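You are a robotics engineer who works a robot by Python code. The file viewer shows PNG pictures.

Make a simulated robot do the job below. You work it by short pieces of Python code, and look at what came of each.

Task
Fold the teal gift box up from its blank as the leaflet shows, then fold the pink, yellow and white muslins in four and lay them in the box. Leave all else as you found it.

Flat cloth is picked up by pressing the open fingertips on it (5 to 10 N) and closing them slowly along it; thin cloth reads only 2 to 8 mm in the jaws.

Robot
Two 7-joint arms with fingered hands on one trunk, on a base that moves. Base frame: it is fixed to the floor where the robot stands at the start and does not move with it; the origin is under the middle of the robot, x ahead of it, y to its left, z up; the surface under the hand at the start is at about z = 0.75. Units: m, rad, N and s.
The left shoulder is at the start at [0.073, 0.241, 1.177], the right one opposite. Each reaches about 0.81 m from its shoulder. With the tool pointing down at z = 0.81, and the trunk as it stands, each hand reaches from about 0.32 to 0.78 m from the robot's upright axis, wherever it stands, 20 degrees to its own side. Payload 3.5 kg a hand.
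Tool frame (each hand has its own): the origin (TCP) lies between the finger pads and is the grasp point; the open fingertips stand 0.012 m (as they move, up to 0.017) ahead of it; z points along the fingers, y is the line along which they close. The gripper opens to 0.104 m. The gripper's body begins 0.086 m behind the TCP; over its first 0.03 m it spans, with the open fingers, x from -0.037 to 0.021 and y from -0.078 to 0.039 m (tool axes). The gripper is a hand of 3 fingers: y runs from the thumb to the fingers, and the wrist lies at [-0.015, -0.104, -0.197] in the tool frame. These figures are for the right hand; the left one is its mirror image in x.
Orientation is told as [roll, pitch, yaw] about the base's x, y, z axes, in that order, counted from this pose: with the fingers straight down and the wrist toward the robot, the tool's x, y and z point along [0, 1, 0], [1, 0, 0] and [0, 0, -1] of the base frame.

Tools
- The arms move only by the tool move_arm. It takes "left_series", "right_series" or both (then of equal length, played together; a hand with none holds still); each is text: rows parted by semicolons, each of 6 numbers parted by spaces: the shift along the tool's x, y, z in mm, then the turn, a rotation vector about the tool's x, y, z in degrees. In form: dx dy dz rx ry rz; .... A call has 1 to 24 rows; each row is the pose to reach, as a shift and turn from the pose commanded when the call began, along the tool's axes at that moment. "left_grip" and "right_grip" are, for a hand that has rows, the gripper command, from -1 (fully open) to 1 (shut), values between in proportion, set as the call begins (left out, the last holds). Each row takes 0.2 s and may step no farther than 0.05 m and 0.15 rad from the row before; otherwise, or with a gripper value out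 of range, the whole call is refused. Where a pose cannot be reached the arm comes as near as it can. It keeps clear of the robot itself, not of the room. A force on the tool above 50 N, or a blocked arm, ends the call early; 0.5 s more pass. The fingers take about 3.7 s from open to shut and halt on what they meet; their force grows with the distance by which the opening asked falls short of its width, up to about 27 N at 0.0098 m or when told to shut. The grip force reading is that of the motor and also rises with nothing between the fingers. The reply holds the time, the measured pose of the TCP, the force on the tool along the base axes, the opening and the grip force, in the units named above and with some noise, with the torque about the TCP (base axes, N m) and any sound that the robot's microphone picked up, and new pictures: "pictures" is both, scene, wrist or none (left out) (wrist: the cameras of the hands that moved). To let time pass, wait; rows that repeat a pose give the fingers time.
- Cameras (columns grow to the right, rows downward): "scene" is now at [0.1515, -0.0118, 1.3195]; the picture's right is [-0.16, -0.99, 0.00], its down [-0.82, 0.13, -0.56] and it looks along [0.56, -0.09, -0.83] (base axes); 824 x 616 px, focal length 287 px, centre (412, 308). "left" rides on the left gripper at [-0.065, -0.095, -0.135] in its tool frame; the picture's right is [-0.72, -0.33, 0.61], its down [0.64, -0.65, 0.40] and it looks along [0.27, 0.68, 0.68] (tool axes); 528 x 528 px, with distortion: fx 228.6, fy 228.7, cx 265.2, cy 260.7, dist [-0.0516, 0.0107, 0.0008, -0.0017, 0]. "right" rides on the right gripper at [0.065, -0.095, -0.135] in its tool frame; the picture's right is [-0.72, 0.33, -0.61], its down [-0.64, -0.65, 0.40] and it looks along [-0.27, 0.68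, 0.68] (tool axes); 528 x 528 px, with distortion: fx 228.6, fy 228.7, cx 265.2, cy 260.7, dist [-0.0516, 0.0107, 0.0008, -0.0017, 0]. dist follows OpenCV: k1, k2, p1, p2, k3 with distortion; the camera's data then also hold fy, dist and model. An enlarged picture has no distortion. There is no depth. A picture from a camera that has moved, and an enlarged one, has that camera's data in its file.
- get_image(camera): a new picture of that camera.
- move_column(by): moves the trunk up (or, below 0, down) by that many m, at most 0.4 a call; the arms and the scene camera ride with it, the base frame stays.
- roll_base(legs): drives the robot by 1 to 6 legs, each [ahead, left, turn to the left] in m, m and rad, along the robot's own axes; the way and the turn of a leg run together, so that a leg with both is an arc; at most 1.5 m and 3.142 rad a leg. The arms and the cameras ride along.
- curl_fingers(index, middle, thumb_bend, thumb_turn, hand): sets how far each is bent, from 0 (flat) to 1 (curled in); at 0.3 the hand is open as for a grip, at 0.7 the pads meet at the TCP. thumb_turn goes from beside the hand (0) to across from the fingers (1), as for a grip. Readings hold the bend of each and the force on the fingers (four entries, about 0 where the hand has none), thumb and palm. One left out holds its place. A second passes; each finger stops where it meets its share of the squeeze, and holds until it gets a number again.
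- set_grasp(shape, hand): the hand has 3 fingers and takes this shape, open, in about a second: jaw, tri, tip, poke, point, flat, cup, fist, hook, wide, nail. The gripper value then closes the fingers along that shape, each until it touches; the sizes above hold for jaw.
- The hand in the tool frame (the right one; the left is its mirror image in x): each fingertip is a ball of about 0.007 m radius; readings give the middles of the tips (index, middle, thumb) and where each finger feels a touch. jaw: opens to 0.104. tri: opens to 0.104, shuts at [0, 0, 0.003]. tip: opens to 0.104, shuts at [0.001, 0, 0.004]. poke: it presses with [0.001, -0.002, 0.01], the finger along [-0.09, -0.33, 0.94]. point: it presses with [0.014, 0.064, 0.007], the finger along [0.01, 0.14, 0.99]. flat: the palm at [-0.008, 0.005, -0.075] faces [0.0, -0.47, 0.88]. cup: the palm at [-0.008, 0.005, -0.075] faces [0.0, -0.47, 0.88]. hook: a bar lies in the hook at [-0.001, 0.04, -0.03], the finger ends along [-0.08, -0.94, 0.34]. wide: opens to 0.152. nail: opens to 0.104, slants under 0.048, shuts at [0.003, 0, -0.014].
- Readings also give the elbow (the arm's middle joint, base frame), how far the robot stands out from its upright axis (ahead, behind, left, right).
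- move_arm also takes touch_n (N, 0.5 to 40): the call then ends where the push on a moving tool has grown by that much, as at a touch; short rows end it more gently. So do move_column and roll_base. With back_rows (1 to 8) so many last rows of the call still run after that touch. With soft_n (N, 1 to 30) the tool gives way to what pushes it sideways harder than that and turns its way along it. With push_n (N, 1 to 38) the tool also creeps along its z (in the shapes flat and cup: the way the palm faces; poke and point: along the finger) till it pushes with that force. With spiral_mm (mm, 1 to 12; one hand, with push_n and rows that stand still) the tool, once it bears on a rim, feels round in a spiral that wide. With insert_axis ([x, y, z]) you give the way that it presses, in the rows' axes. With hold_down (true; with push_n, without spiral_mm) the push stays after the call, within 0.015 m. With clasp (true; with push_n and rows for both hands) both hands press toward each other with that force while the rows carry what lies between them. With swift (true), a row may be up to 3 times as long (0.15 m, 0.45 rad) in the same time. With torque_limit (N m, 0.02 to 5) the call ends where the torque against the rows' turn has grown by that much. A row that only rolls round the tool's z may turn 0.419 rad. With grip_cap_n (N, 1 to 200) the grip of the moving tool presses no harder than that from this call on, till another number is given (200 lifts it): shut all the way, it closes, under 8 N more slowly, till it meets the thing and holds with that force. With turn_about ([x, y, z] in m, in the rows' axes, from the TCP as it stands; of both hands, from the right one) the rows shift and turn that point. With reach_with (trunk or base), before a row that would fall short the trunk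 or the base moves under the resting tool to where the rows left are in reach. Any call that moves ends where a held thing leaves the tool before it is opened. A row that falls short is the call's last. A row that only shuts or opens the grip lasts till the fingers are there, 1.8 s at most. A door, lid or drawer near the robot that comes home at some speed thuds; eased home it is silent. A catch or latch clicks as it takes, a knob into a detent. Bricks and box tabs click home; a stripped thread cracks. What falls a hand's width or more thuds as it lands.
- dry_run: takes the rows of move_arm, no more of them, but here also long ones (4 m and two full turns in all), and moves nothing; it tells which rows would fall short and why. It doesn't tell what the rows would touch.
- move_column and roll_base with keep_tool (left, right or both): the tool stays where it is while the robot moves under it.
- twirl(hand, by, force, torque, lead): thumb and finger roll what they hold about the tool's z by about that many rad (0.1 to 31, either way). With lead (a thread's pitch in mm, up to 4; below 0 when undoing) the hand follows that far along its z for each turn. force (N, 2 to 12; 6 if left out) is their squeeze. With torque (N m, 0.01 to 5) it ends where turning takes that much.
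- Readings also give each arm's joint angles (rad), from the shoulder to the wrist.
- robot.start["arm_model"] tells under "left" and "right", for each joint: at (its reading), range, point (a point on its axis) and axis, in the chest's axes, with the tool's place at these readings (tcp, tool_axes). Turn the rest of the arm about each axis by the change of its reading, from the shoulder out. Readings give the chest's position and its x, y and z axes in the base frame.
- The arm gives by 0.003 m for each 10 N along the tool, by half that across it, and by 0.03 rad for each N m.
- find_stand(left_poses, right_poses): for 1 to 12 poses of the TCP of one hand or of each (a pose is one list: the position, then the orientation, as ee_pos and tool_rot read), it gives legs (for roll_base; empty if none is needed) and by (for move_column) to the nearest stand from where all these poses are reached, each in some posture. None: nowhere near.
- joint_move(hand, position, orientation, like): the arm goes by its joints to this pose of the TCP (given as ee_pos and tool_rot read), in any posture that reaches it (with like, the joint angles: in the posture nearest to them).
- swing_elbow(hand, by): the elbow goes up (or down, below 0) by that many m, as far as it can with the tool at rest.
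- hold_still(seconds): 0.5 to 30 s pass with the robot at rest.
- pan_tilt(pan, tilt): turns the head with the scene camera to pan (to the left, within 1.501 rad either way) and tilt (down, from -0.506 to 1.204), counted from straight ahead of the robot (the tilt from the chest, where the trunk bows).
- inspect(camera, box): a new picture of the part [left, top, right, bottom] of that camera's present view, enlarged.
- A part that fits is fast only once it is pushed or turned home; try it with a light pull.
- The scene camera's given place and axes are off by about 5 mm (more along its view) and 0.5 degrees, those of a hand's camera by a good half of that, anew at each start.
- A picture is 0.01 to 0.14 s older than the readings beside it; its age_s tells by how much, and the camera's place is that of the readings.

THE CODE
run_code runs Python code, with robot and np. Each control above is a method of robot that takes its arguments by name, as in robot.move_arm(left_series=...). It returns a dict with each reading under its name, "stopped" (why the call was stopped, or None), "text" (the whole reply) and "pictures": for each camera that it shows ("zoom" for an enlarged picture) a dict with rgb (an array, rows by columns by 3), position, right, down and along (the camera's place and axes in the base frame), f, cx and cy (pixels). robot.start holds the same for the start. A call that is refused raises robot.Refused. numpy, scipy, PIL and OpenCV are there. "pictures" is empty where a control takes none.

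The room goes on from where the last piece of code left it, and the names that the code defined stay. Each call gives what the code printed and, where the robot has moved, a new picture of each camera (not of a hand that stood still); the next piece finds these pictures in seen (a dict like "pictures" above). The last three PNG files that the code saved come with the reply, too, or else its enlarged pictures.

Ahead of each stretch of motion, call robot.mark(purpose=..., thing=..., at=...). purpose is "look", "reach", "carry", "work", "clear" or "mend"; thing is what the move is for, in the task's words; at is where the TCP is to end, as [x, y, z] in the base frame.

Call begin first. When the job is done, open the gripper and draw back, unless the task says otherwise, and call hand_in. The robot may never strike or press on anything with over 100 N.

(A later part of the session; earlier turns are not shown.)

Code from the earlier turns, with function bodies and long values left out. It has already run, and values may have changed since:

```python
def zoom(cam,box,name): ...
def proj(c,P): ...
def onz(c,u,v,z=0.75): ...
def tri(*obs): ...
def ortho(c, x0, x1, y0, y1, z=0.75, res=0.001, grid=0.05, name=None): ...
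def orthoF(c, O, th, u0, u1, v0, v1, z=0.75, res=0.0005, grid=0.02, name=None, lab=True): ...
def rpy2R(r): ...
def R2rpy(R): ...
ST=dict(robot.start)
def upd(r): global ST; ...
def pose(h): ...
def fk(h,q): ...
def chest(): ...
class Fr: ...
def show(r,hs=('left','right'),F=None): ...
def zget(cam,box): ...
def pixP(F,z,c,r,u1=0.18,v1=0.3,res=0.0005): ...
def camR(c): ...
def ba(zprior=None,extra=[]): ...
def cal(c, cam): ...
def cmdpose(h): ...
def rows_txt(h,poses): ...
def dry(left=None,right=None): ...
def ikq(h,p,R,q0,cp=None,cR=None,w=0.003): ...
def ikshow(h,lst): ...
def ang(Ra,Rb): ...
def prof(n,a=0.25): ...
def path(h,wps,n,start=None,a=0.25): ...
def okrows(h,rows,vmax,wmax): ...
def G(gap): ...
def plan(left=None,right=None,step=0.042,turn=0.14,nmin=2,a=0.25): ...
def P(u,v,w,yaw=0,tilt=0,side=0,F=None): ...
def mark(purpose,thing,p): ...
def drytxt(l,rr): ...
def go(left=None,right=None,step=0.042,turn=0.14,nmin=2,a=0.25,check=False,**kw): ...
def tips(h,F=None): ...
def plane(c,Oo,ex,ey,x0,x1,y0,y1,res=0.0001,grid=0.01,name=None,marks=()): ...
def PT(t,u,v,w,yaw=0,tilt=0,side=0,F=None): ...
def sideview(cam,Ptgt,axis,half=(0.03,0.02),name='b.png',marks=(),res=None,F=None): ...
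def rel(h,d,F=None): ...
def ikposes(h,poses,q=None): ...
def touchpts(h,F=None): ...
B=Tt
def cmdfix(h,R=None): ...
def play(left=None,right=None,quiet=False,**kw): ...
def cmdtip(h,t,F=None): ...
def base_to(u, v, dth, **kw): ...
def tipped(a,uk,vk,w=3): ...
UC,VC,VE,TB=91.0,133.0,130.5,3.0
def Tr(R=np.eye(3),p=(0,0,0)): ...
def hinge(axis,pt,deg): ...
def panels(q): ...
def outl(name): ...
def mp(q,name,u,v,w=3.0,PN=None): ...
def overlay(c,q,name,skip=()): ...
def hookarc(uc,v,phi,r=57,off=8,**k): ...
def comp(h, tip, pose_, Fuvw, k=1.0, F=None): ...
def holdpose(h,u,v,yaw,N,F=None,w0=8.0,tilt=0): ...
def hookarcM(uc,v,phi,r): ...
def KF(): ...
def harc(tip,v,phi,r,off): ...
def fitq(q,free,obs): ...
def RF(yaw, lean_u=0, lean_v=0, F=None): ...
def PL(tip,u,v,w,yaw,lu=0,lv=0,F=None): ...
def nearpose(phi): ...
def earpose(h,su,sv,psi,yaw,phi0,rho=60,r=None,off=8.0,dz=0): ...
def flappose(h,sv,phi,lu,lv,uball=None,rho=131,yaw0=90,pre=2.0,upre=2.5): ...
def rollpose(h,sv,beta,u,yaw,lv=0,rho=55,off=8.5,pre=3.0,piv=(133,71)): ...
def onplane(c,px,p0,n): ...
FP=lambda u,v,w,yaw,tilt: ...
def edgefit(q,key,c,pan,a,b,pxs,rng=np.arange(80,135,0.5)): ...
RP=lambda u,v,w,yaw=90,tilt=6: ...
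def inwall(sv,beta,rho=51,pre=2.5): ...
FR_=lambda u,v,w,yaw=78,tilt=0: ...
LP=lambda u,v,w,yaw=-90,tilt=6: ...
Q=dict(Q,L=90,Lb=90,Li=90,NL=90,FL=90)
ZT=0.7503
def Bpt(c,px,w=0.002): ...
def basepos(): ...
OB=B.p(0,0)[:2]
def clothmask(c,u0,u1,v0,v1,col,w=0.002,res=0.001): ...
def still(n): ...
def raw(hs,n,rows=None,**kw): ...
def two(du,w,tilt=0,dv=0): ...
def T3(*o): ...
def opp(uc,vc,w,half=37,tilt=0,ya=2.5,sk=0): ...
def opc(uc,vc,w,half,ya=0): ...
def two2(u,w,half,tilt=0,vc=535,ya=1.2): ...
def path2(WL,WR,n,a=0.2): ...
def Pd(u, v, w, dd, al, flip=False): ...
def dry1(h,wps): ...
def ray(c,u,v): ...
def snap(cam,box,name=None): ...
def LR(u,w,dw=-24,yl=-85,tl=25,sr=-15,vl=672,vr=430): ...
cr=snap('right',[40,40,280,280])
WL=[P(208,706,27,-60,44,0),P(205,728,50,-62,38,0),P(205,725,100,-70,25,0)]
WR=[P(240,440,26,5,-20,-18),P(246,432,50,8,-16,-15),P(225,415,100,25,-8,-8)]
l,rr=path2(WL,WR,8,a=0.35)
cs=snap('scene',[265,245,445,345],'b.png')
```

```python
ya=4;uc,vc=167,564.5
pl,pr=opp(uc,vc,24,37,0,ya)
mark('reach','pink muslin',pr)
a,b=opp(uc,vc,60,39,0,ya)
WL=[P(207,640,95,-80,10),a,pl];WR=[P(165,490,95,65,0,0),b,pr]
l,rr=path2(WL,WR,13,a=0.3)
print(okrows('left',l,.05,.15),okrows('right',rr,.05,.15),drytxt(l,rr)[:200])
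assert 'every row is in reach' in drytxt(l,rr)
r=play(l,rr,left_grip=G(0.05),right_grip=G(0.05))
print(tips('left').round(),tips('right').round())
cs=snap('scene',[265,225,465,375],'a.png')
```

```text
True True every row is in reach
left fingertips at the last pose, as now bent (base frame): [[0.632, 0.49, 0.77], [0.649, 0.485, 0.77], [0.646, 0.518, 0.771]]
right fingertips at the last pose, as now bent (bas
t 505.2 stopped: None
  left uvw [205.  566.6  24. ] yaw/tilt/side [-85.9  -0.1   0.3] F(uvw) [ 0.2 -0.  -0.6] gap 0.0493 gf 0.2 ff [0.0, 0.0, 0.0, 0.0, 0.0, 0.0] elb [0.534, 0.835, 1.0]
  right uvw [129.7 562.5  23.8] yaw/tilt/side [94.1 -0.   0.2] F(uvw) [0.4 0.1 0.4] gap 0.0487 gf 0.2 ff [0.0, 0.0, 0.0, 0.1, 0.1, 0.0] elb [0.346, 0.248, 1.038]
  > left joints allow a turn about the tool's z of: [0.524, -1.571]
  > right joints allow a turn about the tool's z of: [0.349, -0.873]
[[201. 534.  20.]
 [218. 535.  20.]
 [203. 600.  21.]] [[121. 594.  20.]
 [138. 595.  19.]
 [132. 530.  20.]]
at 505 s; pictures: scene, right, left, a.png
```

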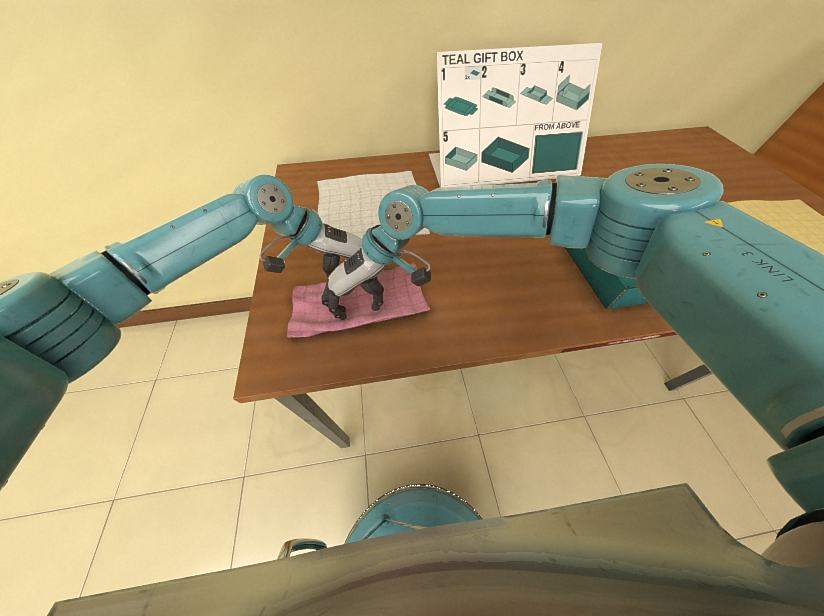

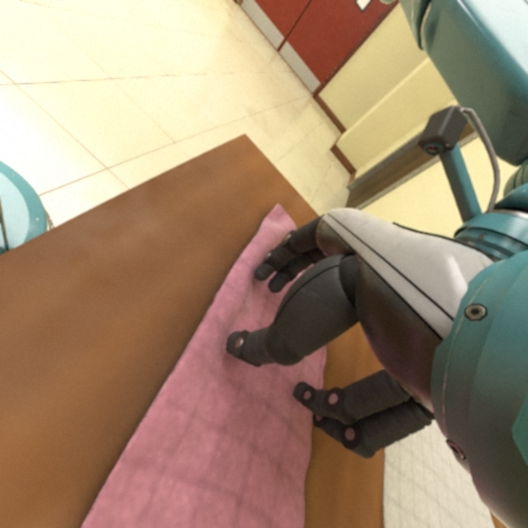

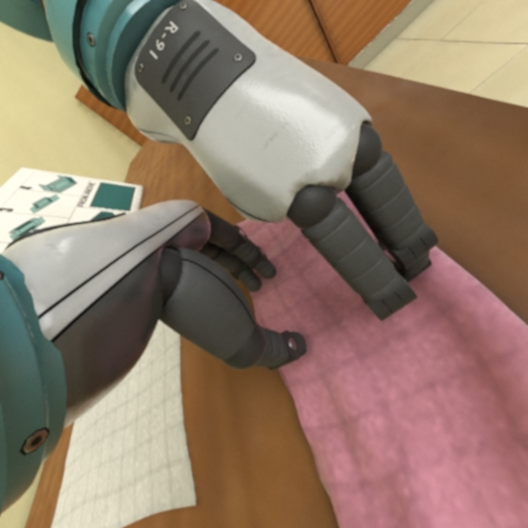

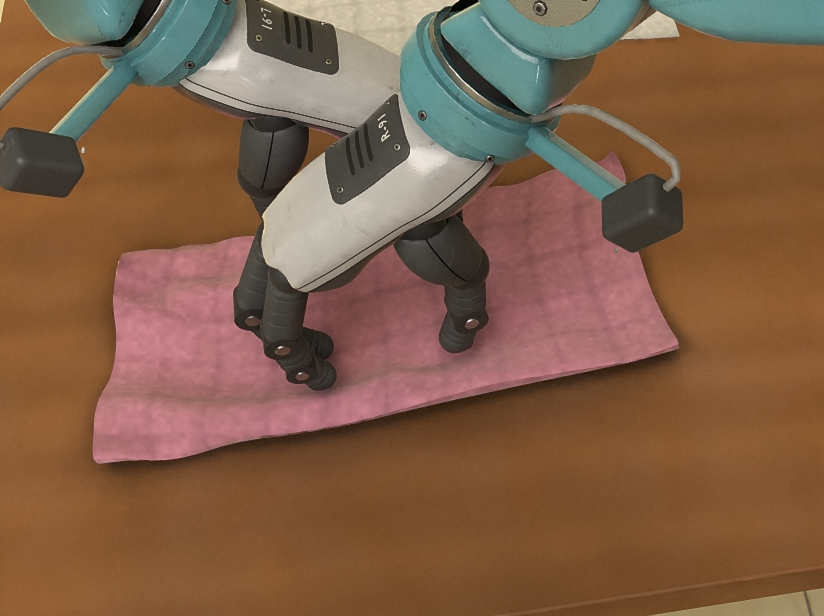

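```python
hs=['left','right']
mark('work','pink muslin',opp(uc,vc,60,36,0,ya)[1])
r=raw(hs,5,rows='0 0 4 0 0 0;0 0 7 0 0 0;0 0 8 0 0 0;0 0 8 0 0 0;0 0 8 0 0 0',push_n=8)
r=raw(hs,2,push_n=8,left_grip=1,right_grip=1,grip_cap_n=7)
print(tips('left').round(),tips('right').round())
for h in hs: cmdfix(h,pose(h)[1])
a,b=opp(uc,vc,30,36.5,0,ya);c,d=opp(uc,vc,65,36,0,ya)
l,rr=plan([a,c],[b,d],step=0.02)
assert 'every row is in reach' in drytxt(l,rr)
r=play(l,rr)
cs=snap('scene',[265,225,465,375],'a.png')
```

```text
t 506.7 stopped: None
  left uvw [205.  566.3  12.7] yaw/tilt/side [-85.6   0.2   0.4] F(uvw) [-0.1  2.1 10.5] gap 0.049 gf 0.1 ff [0.0, 0.0, 0.0, 0.0, 0.0, 0.0] elb [0.531, 0.832, 0.993]
  right uvw [130.  562.9  12.3] yaw/tilt/side [94.   0.1  0. ] F(uvw) [ 1.4 -0.3  8.6] gap 0.0496 gf 0.1 ff [0.0, 0.1, 0.0, 0.0, 0.0, 0.0] elb [0.345, 0.251, 1.029]
  > left_mean force: [-0.05, 2.39, 10.22]
  > right_mean force: [0.68, -0.95, 9.76]
  > left joints allow a turn about the tool's z of: [0.524, -1.571]
  > right joints allow a turn about the tool's z of: [0.349, -0.873]
t 509.5 stopped: None
  left uvw [204.9 566.   12.4] yaw/tilt/side [-85.7   0.3   0.2] F(uvw) [-1.2  0.3  8.8] gap 0.0022 gf 7.0 ff [0.0, 0.1, 0.1, 0.0, 0.0, 0.0] elb [0.531, 0.832, 0.993]
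  right uvw [130.  562.7  13. ] yaw/tilt/side [94.1  0.1 -0.1] F(uvw) [1.2 0.8 6.8] gap 0.0 gf 7.3 ff [0.1, 0.0, 0.0, 0.0, 0.0, 0.0] elb [0.345, 0.251, 1.03]
  > left_mean force: [-0.05, 0.16, 6.93]
  > right_mean force: [-0.35, 0.39, 7.85]
  > left joints allow a turn about the tool's z of: [0.524, -1.571]
  > right joints allow a turn about the tool's z of: [0.349, -0.873]
[[199. 556.   9.]
 [216. 561.   9.]
 [204. 576.   9.]] [[124. 569.  10.]
 [142. 566.   9.]
 [131. 551.  10.]]
t 510.8 stopped: None
  left uvw [202.9 567.3  65.1] yaw/tilt/side [-86.2  -0.4   0.1] F(uvw) [-0.2  0.5 -1.6] gap 0.0019 gf 7.4 ff [0.0, 0.1, 0.0, 0.0, 0.1, 0.0] elb [0.539, 0.839, 1.016]
  right uvw [131.1 562.4  65.5] yaw/tilt/side [94.1 -0.1  0.2] F(uvw) [0.8 0.4 0.4] gap 0.0 gf 7.6 ff [0.0, 0.1, 0.0, 0.0, 0.0, 0.0] elb [0.346, 0.2421, 1.057]
  > left joints allow a turn about the tool's z of: [0.698, -1.571]
  > right joints allow a turn about the tool's z of: [0.349, -0.873]
at 511 s; pictures: scene, right, left, a.png
```

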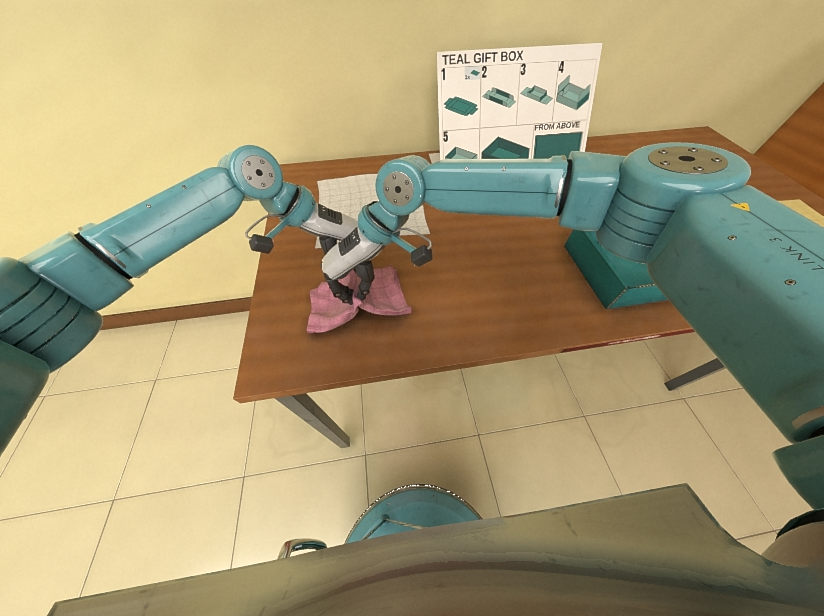

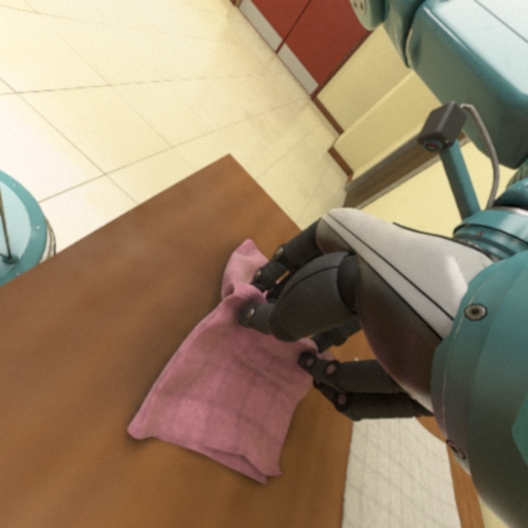

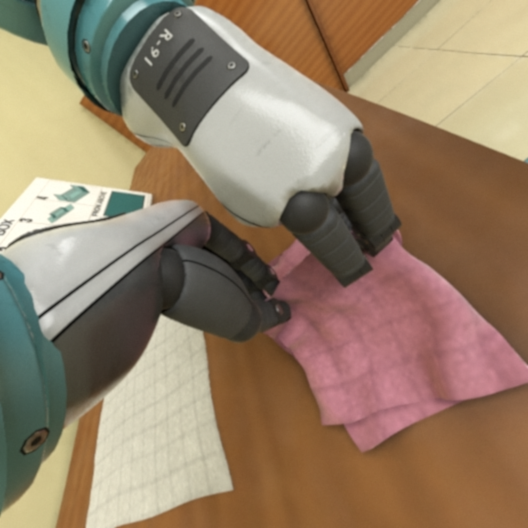

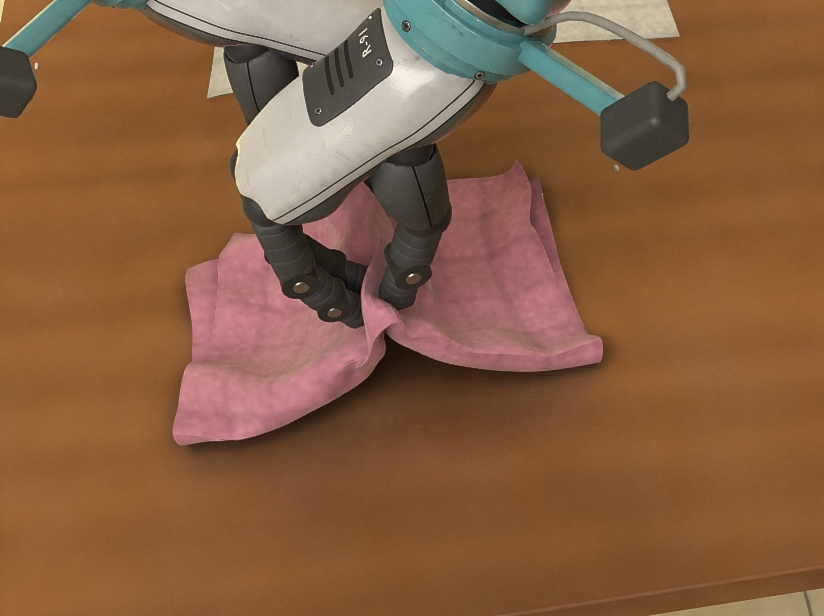

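```python
cl=snap('left',[230,250,420,460],'b.png');cr=snap('right',[200,290,360,490],'c.png')
```

```text
at 511 s; pictures: b.png, c.png
```

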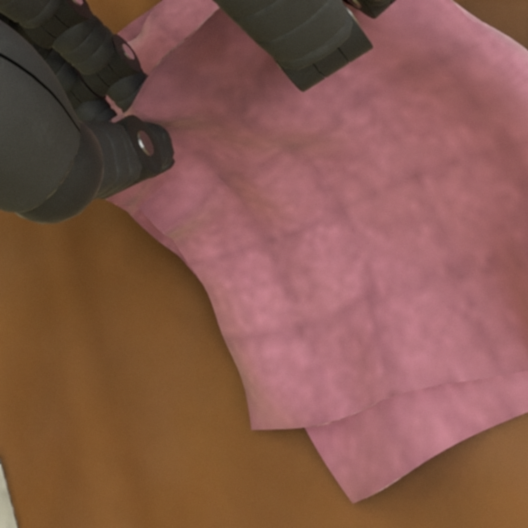

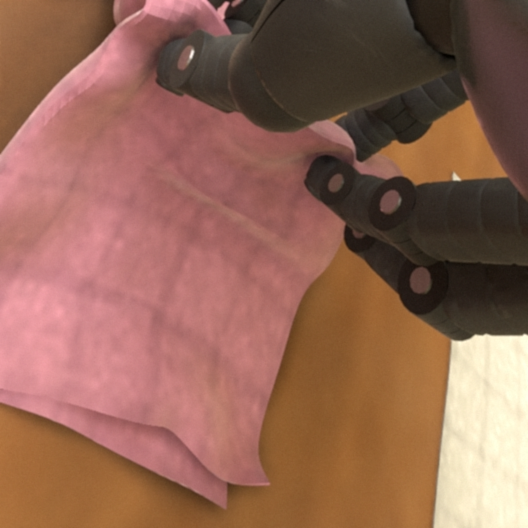

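```python
c,d=opp(160,555,215,36,0,2)
mark('carry','pink muslin',d)
a,b=opp(166,563,140,36,0,3)
l,rr=plan([a,c],[b,d],step=0.035,a=0.35)
assert 'every row is in reach' in drytxt(l,rr)
r=play(l,rr)
cs=snap('scene',[265,180,465,330],'a.png');cl=snap('left',[220,220,460,460],'b.png');cr=snap('right',[100,220,360,480],'c.png')
```

```text
t 512.7 stopped: None
  left uvw [195.6 555.5 215.4] yaw/tilt/side [-88.   -0.4   0.1] F(uvw) [ 0.5  0.1 -0.7] gap 0.0019 gf 7.1 ff [0.0, 0.0, 0.0, 0.0, 0.0, 0.0] elb [0.549, 0.829, 1.093]
  right uvw [125.4 554.5 215.2] yaw/tilt/side [92.1 -0.   0.2] F(uvw) [0.7 0.2 0.4] gap 0.0 gf 7.5 ff [0.0, 0.0, 0.0, 0.1, 0.0, 0.0] elb [0.337, 0.229, 1.139]
  > left joints allow a turn about the tool's z of: [0.698, -1.571]
  > right joints allow a turn about the tool's z of: [2.618, -1.222]
at 513 s; pictures: scene, right, left, a.png, b.png, c.png
```

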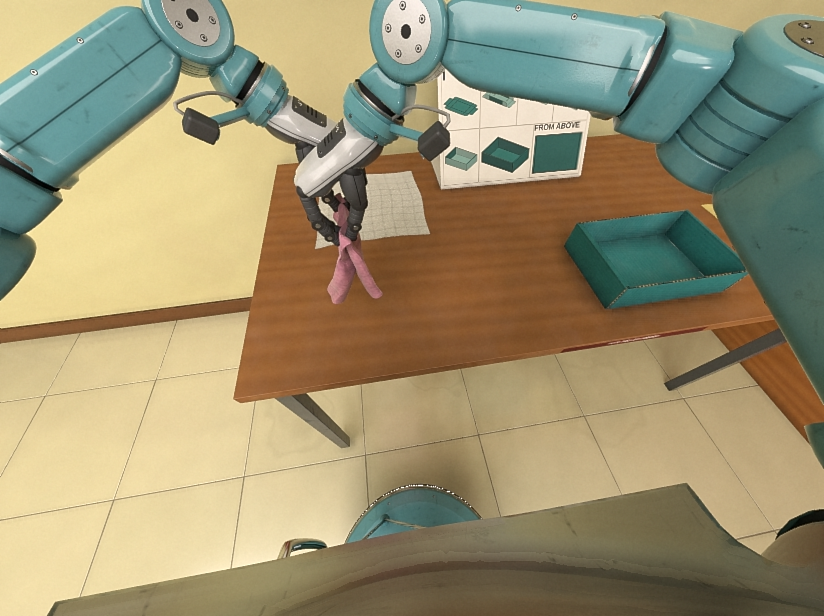

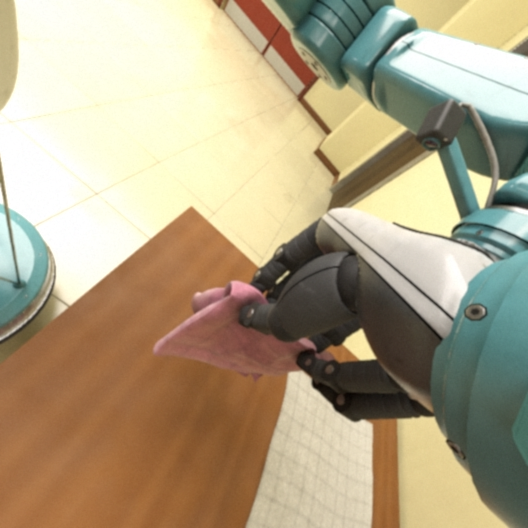

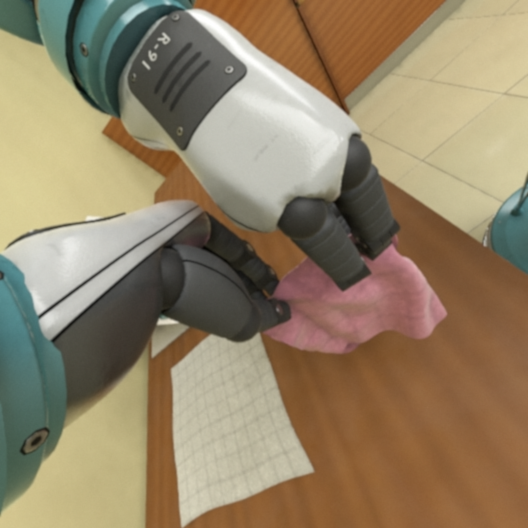

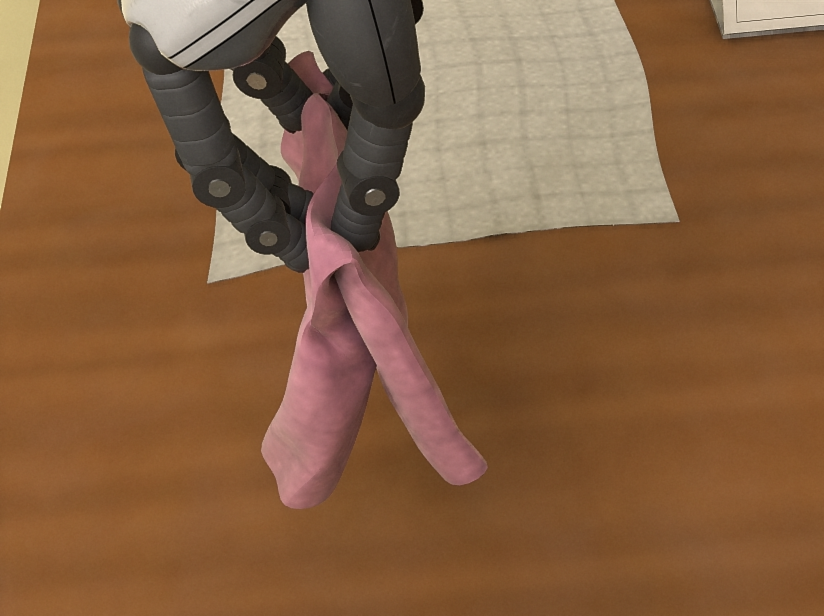

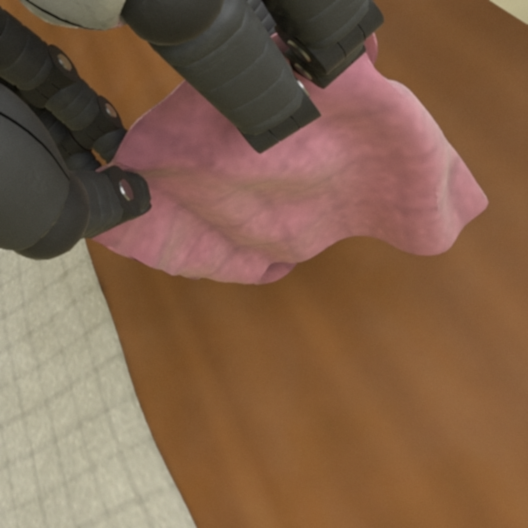

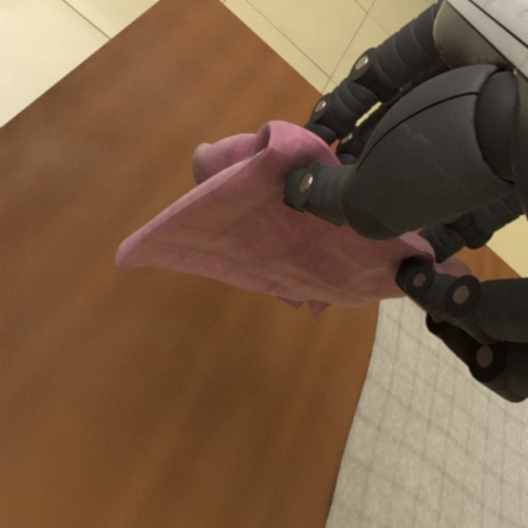

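```python
cs=snap('scene',[550,180,770,345],'a.png')
print(Q,VE)
```

```text
{'u': 45.52, 'v': -61.94, 'w': 0, 'th': -0.19, 'F': 88.46, 'FL': 90, 'FR': 90, 'N': 85.72, 'NL': 90, 'NR': 90, 'R': 90, 'Rb': 90, 'Ri': 90, 'L': 90, 'Lb': 90, 'Li': 90} 130.5
at 513 s; pictures: a.png
```

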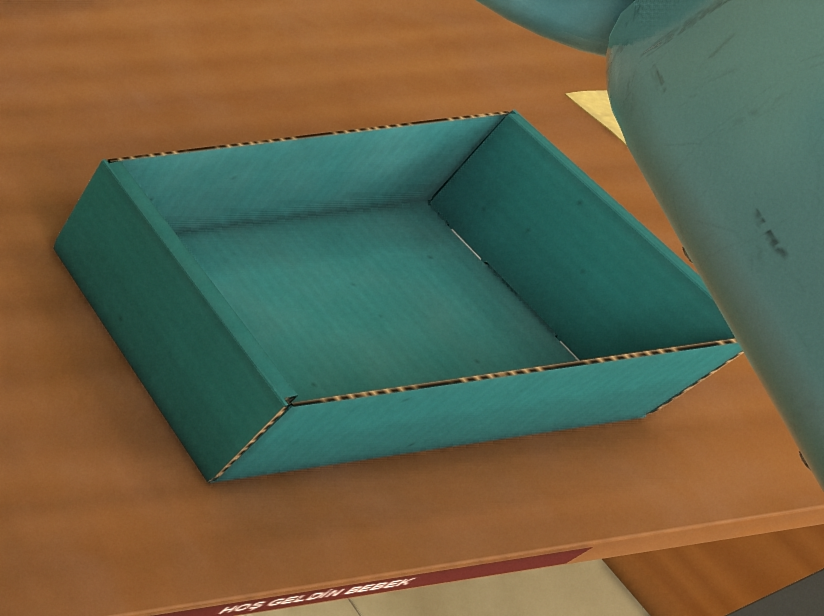

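```python
for px,w in[((108,160),0.071),((513,112),0.071),((290,405),0.071),((212,482),0.001),((648,415),0.001),((55,247),0.001)]: print(Bpt(cs,px,w))
Q=fitq(dict(Q,u=165),['u','v','th'],[(cs,('F',159.5,VE,1.5),np.array((108,160))),(cs,('F',159.5,-VE,1.5),np.array((513,112))),(cs,('N',-159.5,VE,1.5),np.array((290,405)))]);print(Q)
print(basepos(),np.degrees(ST['robot x, y, heading'][2]-B.th))
for h in hs: print(h,B.inv(np.array(ST[h+'_elbow']))*1000)
print(ST.keys())
```

```text
[249.2  69.1  71. ]
[ 250.9 -193.1   71. ]
[64.9 68.1 71. ]
[66.4 66.5  1. ]
[  69.8 -200.8    1. ]
[250.5  69.1   1. ]
res mm [ 0.1 -2.3 -0.3  0.4  0.3  1.6]
{'u': 159.69, 'v': -63.38, 'w': 0, 'th': -0.3, 'F': 88.46, 'FL': 90, 'FR': 90, 'N': 85.72, 'NL': 90, 'NR': 90, 'R': 90, 'Rb': 90, 'Ri': 90, 'L': 90, 'Lb': 90, 'Li': 90}
[-381.5605  513.9372] -0.2932487431899175
left [  8.5791 843.4741 342.7   ]
right [  8.0958 207.1222 388.7   ]
dict_keys(['stopped', 'text', 'time', 'left_ee_pos', 'left_tool_rot', 'left_wrist_force', 'left_wrist_torque', 'left_finger_gap', 'left_finger_force', 'left_shape', 'left_bend', 'left_finger forces', 'left_fingertips', 'left_joint angles', 'left_elbow', 'right_ee_pos', 'right_tool_rot', 'right_wrist_force', 'right_wrist_torque', 'right_finger_gap', 'right_finger_force', 'right_shape', 'right_bend', 'right_finger forces', 'right_fingertips', 'right_joint angles', 'right_elbow', "left joints allow a turn about the tool's z of", "right joints allow a turn about the tool's z of", 'trunk travel left (down, up)', 'robot x, y, heading', 'stands out', 'chest position', 'chest axes', 'head pan, tilt', 'pictures'])
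at 513 s; pictures: none, as the robot has not moved
```

```python
mark('carry','pink muslin',opp(159,-95,20,36,0,0)[1])
r=base_to(0,-535,0);show(r);print(basepos())
cs=snap('scene',[260,170,520,365],'a.png')
```

```text
t 516.6 stopped: None
  left uvw [197.7  31.6 214.7] yaw/tilt/side [-87.4  -0.4   0.1] F(uvw) [ 0.2  0.2 -0.1] gap 0.0019 gf 6.8 ff [0.1, 0.0, 0.0, 0.0, 0.0, 0.0] elb [0.373, 0.333, 1.093]
  right uvw [126.9  29.5 214.6] yaw/tilt/side [92.6  0.   0.2] F(uvw) [0.6 0.3 0.4] gap 0.0 gf 7.5 ff [0.0, 0.1, 0.0, 0.0, 0.0, 0.0] elb [0.167, -0.268, 1.139]
[-381.8663  -14.6254]
at 517 s; pictures: scene, right, left, a.png
```

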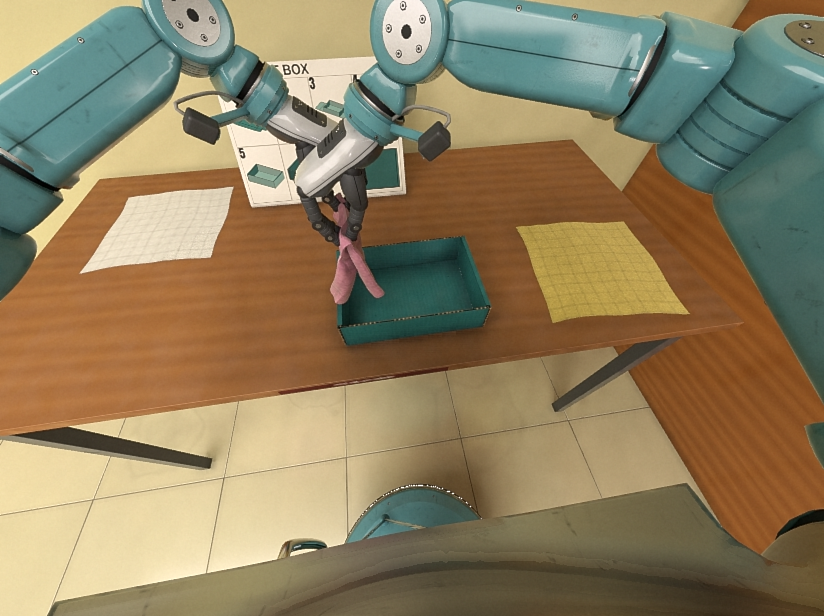

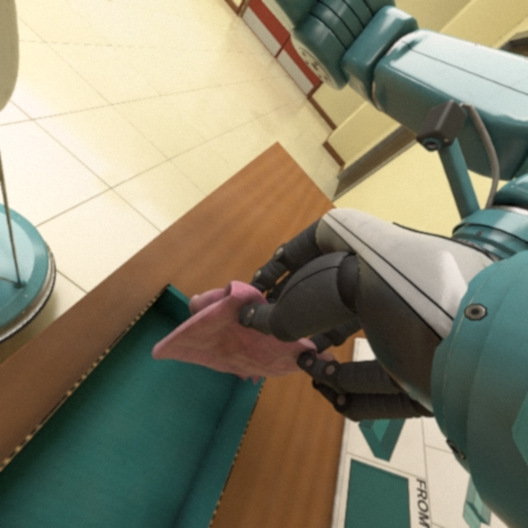

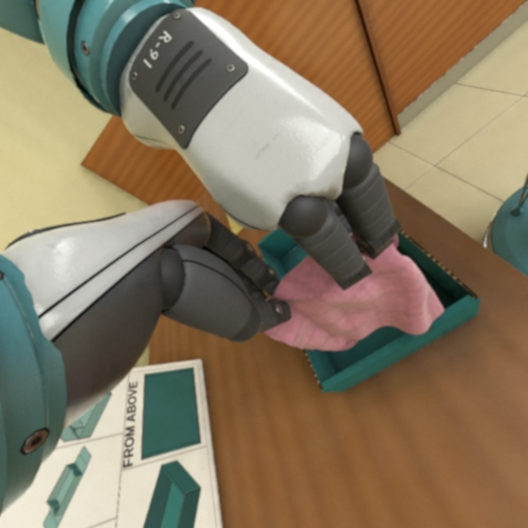

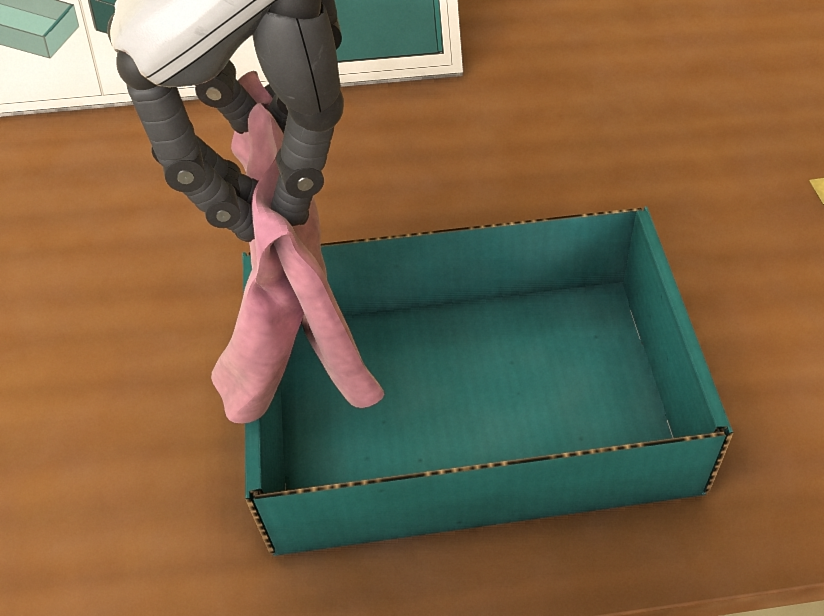

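```python
Q=fitq(Q,['u','v','th'],[(cs,('F',159.5,VE,1.5),np.array((247,254))),(cs,('F',159.5,-VE,1.5),np.array((643,209))),(cs,('N',-159.5,VE,1.5),np.array((253,495))),(cs,('N',-159.5,-VE,1.5),np.array((727,433)))]);print(Q)
r0=cal(robot.get_image(camera='right')['pictures']['right'],'right');l0=cal(robot.get_image(camera='left')['pictures']['left'],'left')
print(T3((cs,368,404),(r0,153,353)),T3((cs,235,420),(r0,193,304)),T3((cs,235,420),(l0,446,314)),T3((cs,212,378),(l0,420,338)))
print('inner',[Bpt(cs,p,0.003) for p in[(624,283),(672,440),(287,490)]])
```

```text
res mm [ 1.2 -2.7 -1.2 -2.2 -0.   2.7  0.   1.7]
{'u': 162.84, 'v': -65.4, 'w': 0, 'th': 0.51, 'F': 88.46, 'FL': 90, 'FR': 90, 'N': 85.72, 'NL': 90, 'NR': 90, 'R': 90, 'Rb': 90, 'Ri': 90, 'L': 90, 'Lb': 90, 'Li': 90}
(array([106. ,  -6.2,  85.1]), array([4.6, 4.6])) (array([109.9,  67.5,  78.2]), array([5., 5.])) (array([101.2,  69.2,  93.8]), array([0.9, 0.9])) (array([130.4,  78.6,  97.3]), array([2., 2.]))
inner [array([ 250.9, -190.3,    3. ]), array([ 111.7, -188.7,    3. ]), array([111. ,  57.3,   3. ])]
at 518 s; pictures: none, as the robot has not moved
```

```python
for h in hs: cmdfix(h,pose(h)[1])
uc=161
W=[opp(uc,85,212,35.5,0,1),opp(uc,112,190,35.5,0,0.5),opp(uc,85,172,35.5,3,0.5),opp(uc,20,150,35.5,8,0.5),opp(uc,-35,108,35.5,12,0.5),opp(uc,-75,58,35.5,15,0.5),opp(uc,-90,27,35.5,15,0.5)]
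mark('carry','pink muslin',W[-1][1])
l,rr=path2([w[0] for w in W],[w[1] for w in W],22,a=0.2)
print(okrows('left',l,.05,.15),okrows('right',rr,.05,.15),drytxt(l,rr)[:300])
assert 'every row is in reach' in drytxt(l,rr)
r=play(l,rr)
cs=snap('scene',[310,200,520,357],'a.png');cl=snap('left',[220,220,520,520],'b.png');cr=snap('right',[60,160,360,460],'c.png')
```

```text
True True every row is in reach
left fingertips at the last pose, as now bent (base frame): [[0.409, -0.117, 0.772], [0.425, -0.121, 0.772], [0.418, -0.106, 0.777]]
right fingertips at the last pose, as now bent (base frame): [[0.345, -0.081, 0.776], [0.36, -0.091, 0.773], [0.345, -0.099, 0.771]]
t 522.5 stopped: None
  left uvw [196.4 -88.7  27.2] yaw/tilt/side [-89.5 -14.9   0.1] F(uvw) [-0.1 -0.3  0.8] gap 0.0019 gf 7.0 ff [0.0, 0.0, 0.0, 0.0, 0.1, 0.0] elb [0.311, 0.172, 1.031]
  right uvw [125.3 -90.1  26.9] yaw/tilt/side [90.4 15.  -0.2] F(uvw) [1.1 0.6 1.5] gap 0.0 gf 6.9 ff [0.1, 0.0, 0.1, 0.0, 0.0, 0.0] elb [0.066, -0.354, 1.002]
  > left joints allow a turn about the tool's z of: [0.0, -1.571]
  > right joints allow a turn about the tool's z of: [0.349, -1.396]
at 523 s; pictures: scene, right, left, a.png, b.png, c.png
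```

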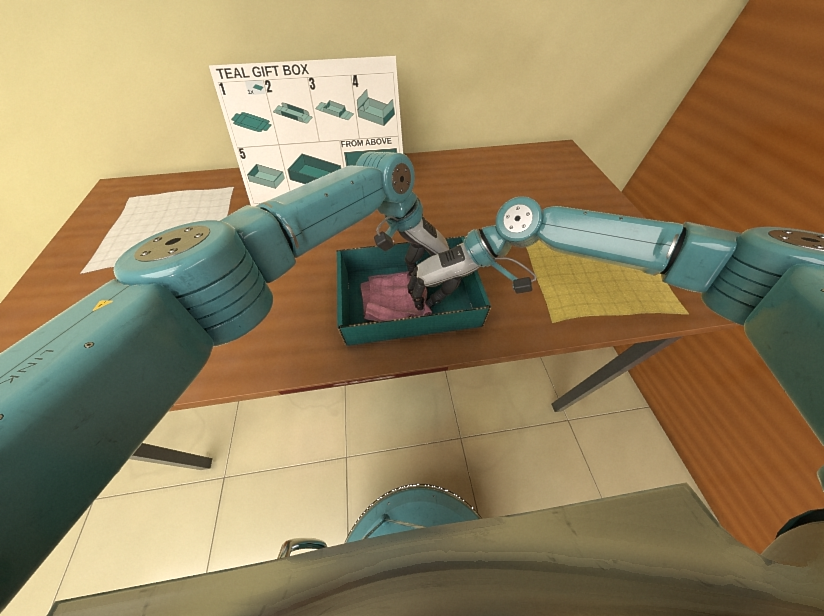

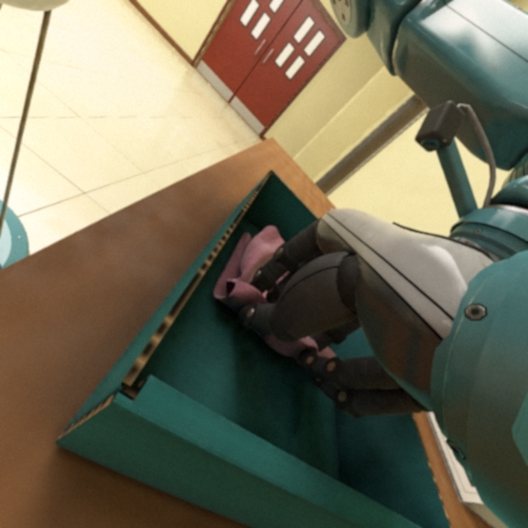

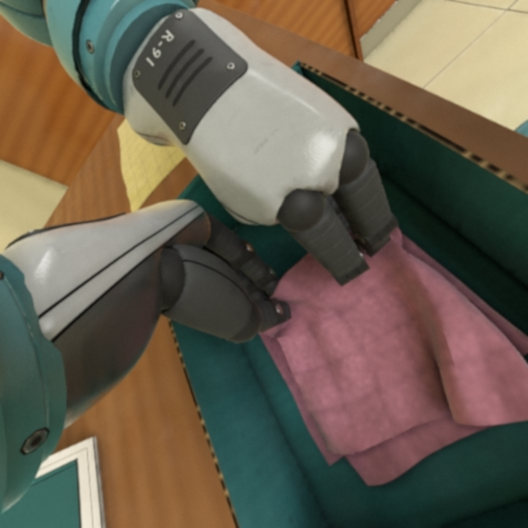

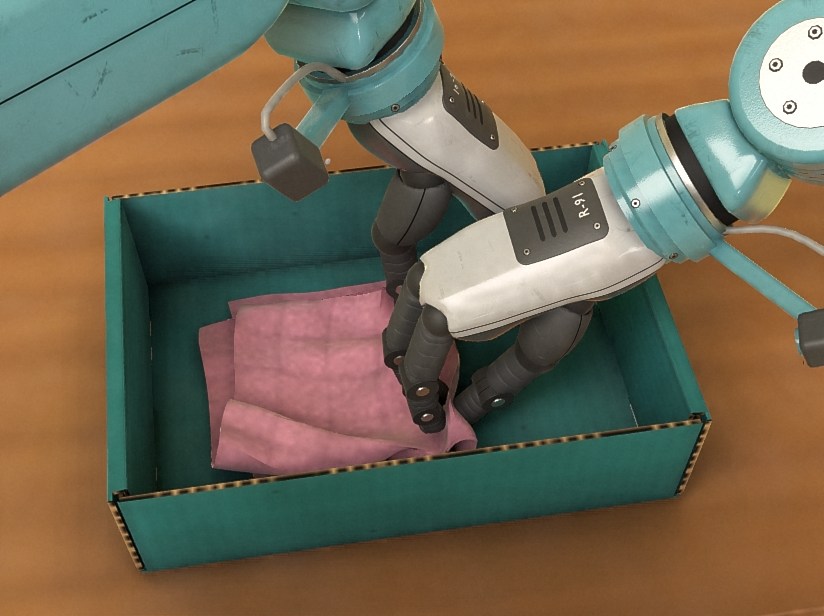

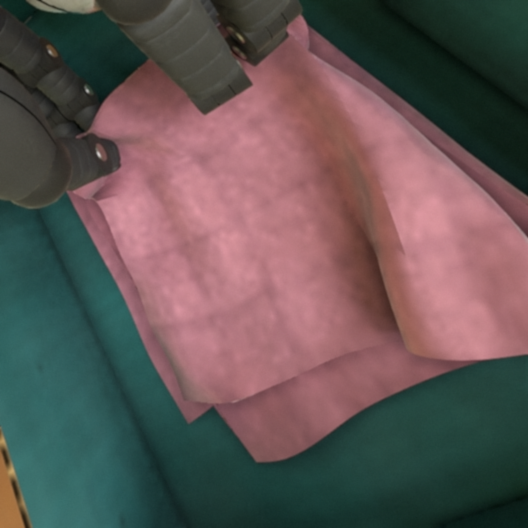

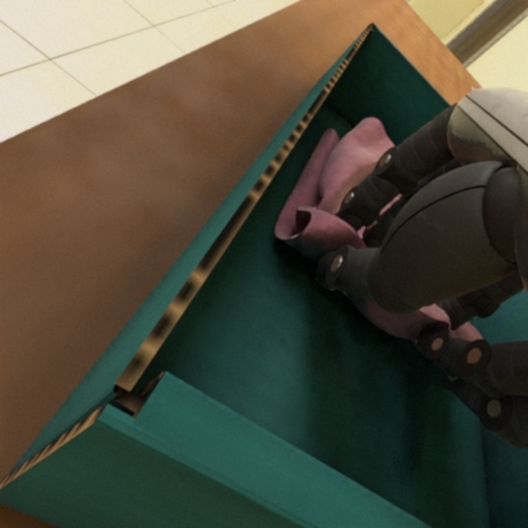

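```python
a,b=opp(uc,-92,22,35.5,13,0.5)
l,rr=plan([a],[b],step=0.01);r=play(l,rr,quiet=True)
r=raw(hs,4,left_grip=G(0.024),right_grip=G(0.024))
W=[opp(uc,-99,38,36,10,0.5),opp(uc,-102,75,37,5,0.5),(P(200,-100,150,-75),P(130,-135,150,75))]
mark('clear','pink muslin',W[-1][1])
l,rr=path2([w[0] for w in W],[w[1] for w in W],9,a=0.35)
print(okrows('left',l,.05,.15),okrows('right',rr,.05,.15),drytxt(l,rr)[:100])
assert 'every row is in reach' in drytxt(l,rr)
r=play(l,rr)
cs=snap('scene',[310,200,520,357],'a.png');cl=snap('left',[220,220,520,520],'b.png');cr=snap('right',[60,160,360,460],'c.png')
```

```text
t 524.8 stopped: None
  left uvw [196.6 -90.9  22.1] yaw/tilt/side [-89.6 -13.1  -0.1] F(uvw) [ 0.5 -0.7  0.5] gap 0.0254 gf 0.0 ff [0.0, 0.0, 0.0, 0.0, 0.0, 0.0] elb [0.311, 0.175, 1.027]
  right uvw [125.  -92.1  21.5] yaw/tilt/side [90.3 13.3  0.1] F(uvw) [1.  0.  0.8] gap 0.0232 gf 0.0 ff [0.0, 0.0, 0.0, 0.0, 0.0, 0.0] elb [0.068, -0.353, 1.004]
  > left_mean force: [0.09, -0.64, 0.69]
  > right_mean force: [0.55, -0.03, 1.03]
  > left joints allow a turn about the tool's z of: [0.0, -1.571]
  > right joints allow a turn about the tool's z of: [0.349, -1.222]
True True every row is in reach
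left fingertips at the last pose, as now bent (base frame): [[0.409, -0.143, 0
t 527.1 stopped: None
  left uvw [ 200.9 -100.6  150.9] yaw/tilt/side [-74.9  -0.1  -0.1] F(uvw) [ 0.6  0.  -0.7] gap 0.0254 gf 0.0 ff [0.1, 0.1, 0.0, 0.0, 0.0, 0.0] elb [0.355, 0.243, 1.074]
  right uvw [ 130.5 -135.   149.9] yaw/tilt/side [75.   0.1 -0.1] F(uvw) [0.1 0.3 0.4] gap 0.0232 gf 0.0 ff [0.0, 0.1, 0.0, 0.0, 0.1, 0.1] elb [0.055, -0.378, 1.101]
  > left joints allow a turn about the tool's z of: [0.524, -1.396]
  > right joints allow a turn about the tool's z of: [2.443, -2.094]
at 527 s; pictures: scene, right, left, a.png, b.png, c.png
```

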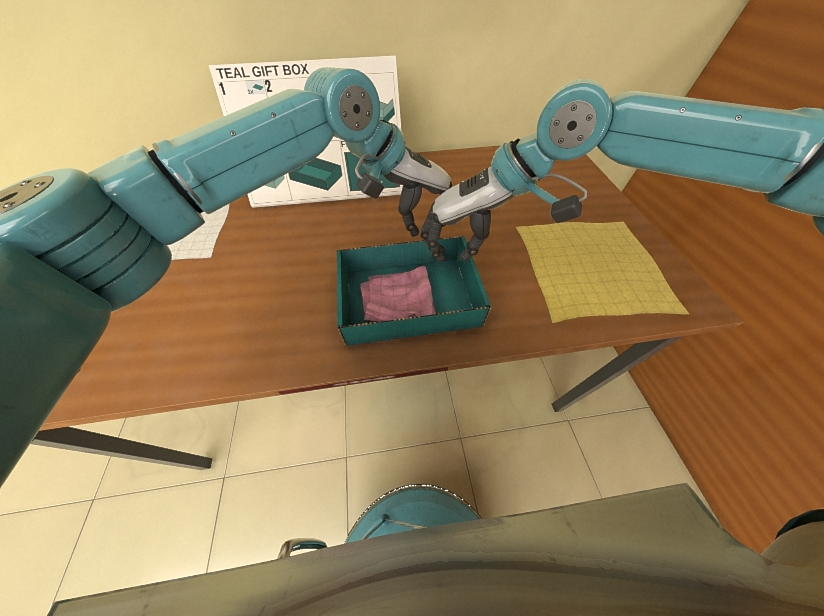

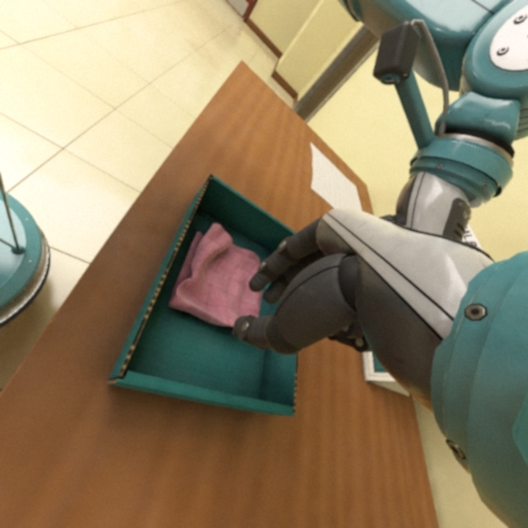

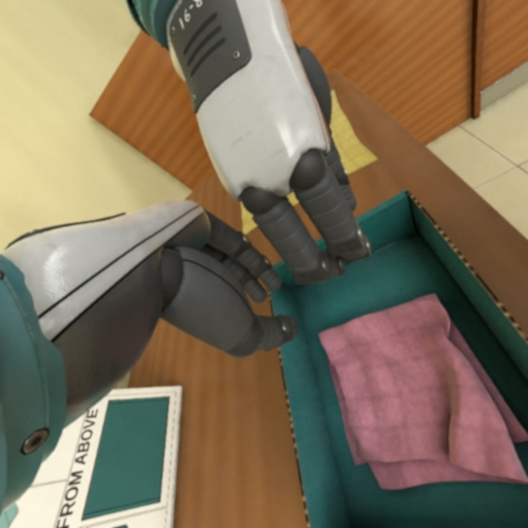

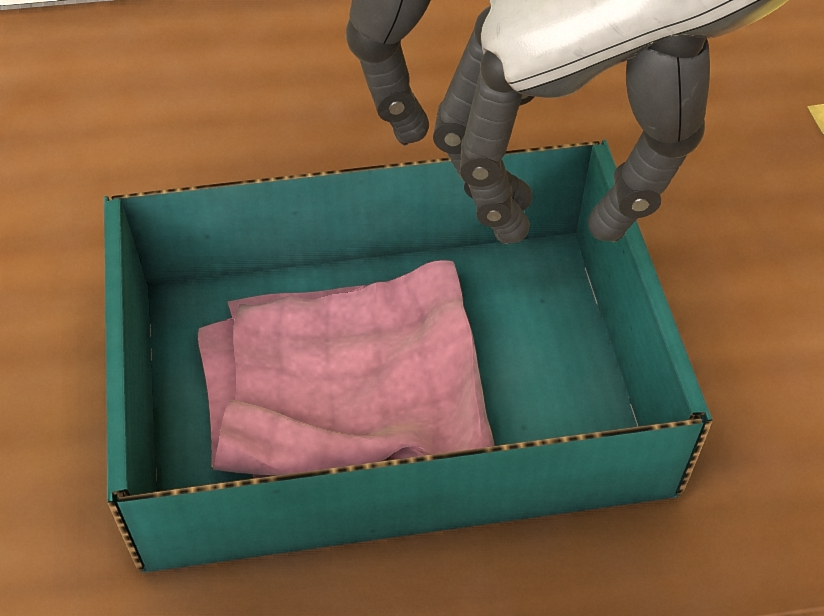

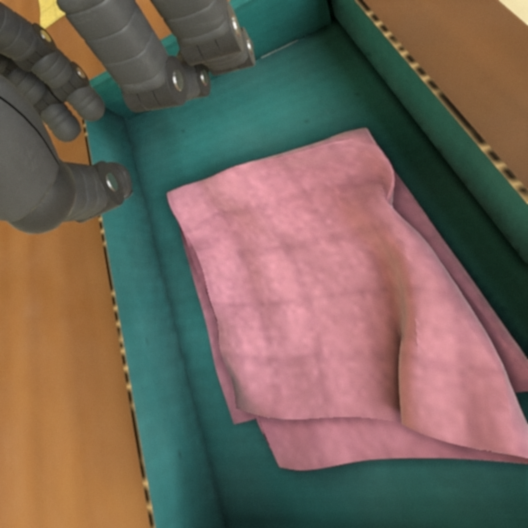

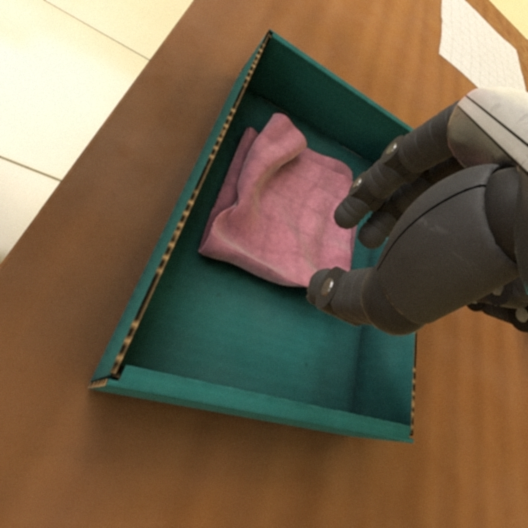

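```python
for nm,a,b in[('far fold',(452,262),(167,192)),('top corner',(233,308),(238,408)),('low corner',(228,301),(234,423)),('inner',(199,328),(281,468)),('ridge',(226,402),(402,425))]:
    print(nm,T3((cs,*a),(cl,*b)))
print('near fold',T3((cl,366,129),(cr,198,251)),'ridge',T3((cs,226,402),(cr,305,142)),'nl',T3((cs,213,467),(cr,277,113)))
c=snap('left',[300,270,528,528],'b.png')
c=snap('scene',[500,190,720,355]);pts,cor,ar=clothmask(c,0.0,0.38,-0.69,-0.30,'yellow');print(cor,ar)
orthoF(c,OB,B.th,0.0,0.38,-0.69,-0.30,z=ZT+0.002,res=0.0005,name='a.png');
```

```text
far fold (array([ 223.6, -110.7,   21.6]), array([0.1, 0.1]))
top corner (array([224.8,  11.6,   2.5]), array([1.2, 1.2]))
low corner (array([227.8,  15.5,   6. ]), array([0.5, 0.5]))
inner (array([208.8,  32.4,   8.5]), array([0.7, 0.7]))
ridge (array([147. ,  17.8,  21.3]), array([1.1, 1.1]))
near fold (array([  95.6, -110. ,   11.7]), array([0.1, 0.1])) ridge (array([145.2,  18.6,  24.1]), array([0.1, 0.1])) nl (array([108.3,  27.8,  26.4]), array([2.2, 2.2]))
[[ 339. -364.]
 [ 317. -641.]
 [  37. -615.]
 [  60. -337.]] 0.077684
at 527 s; pictures: b.png, a.png
```

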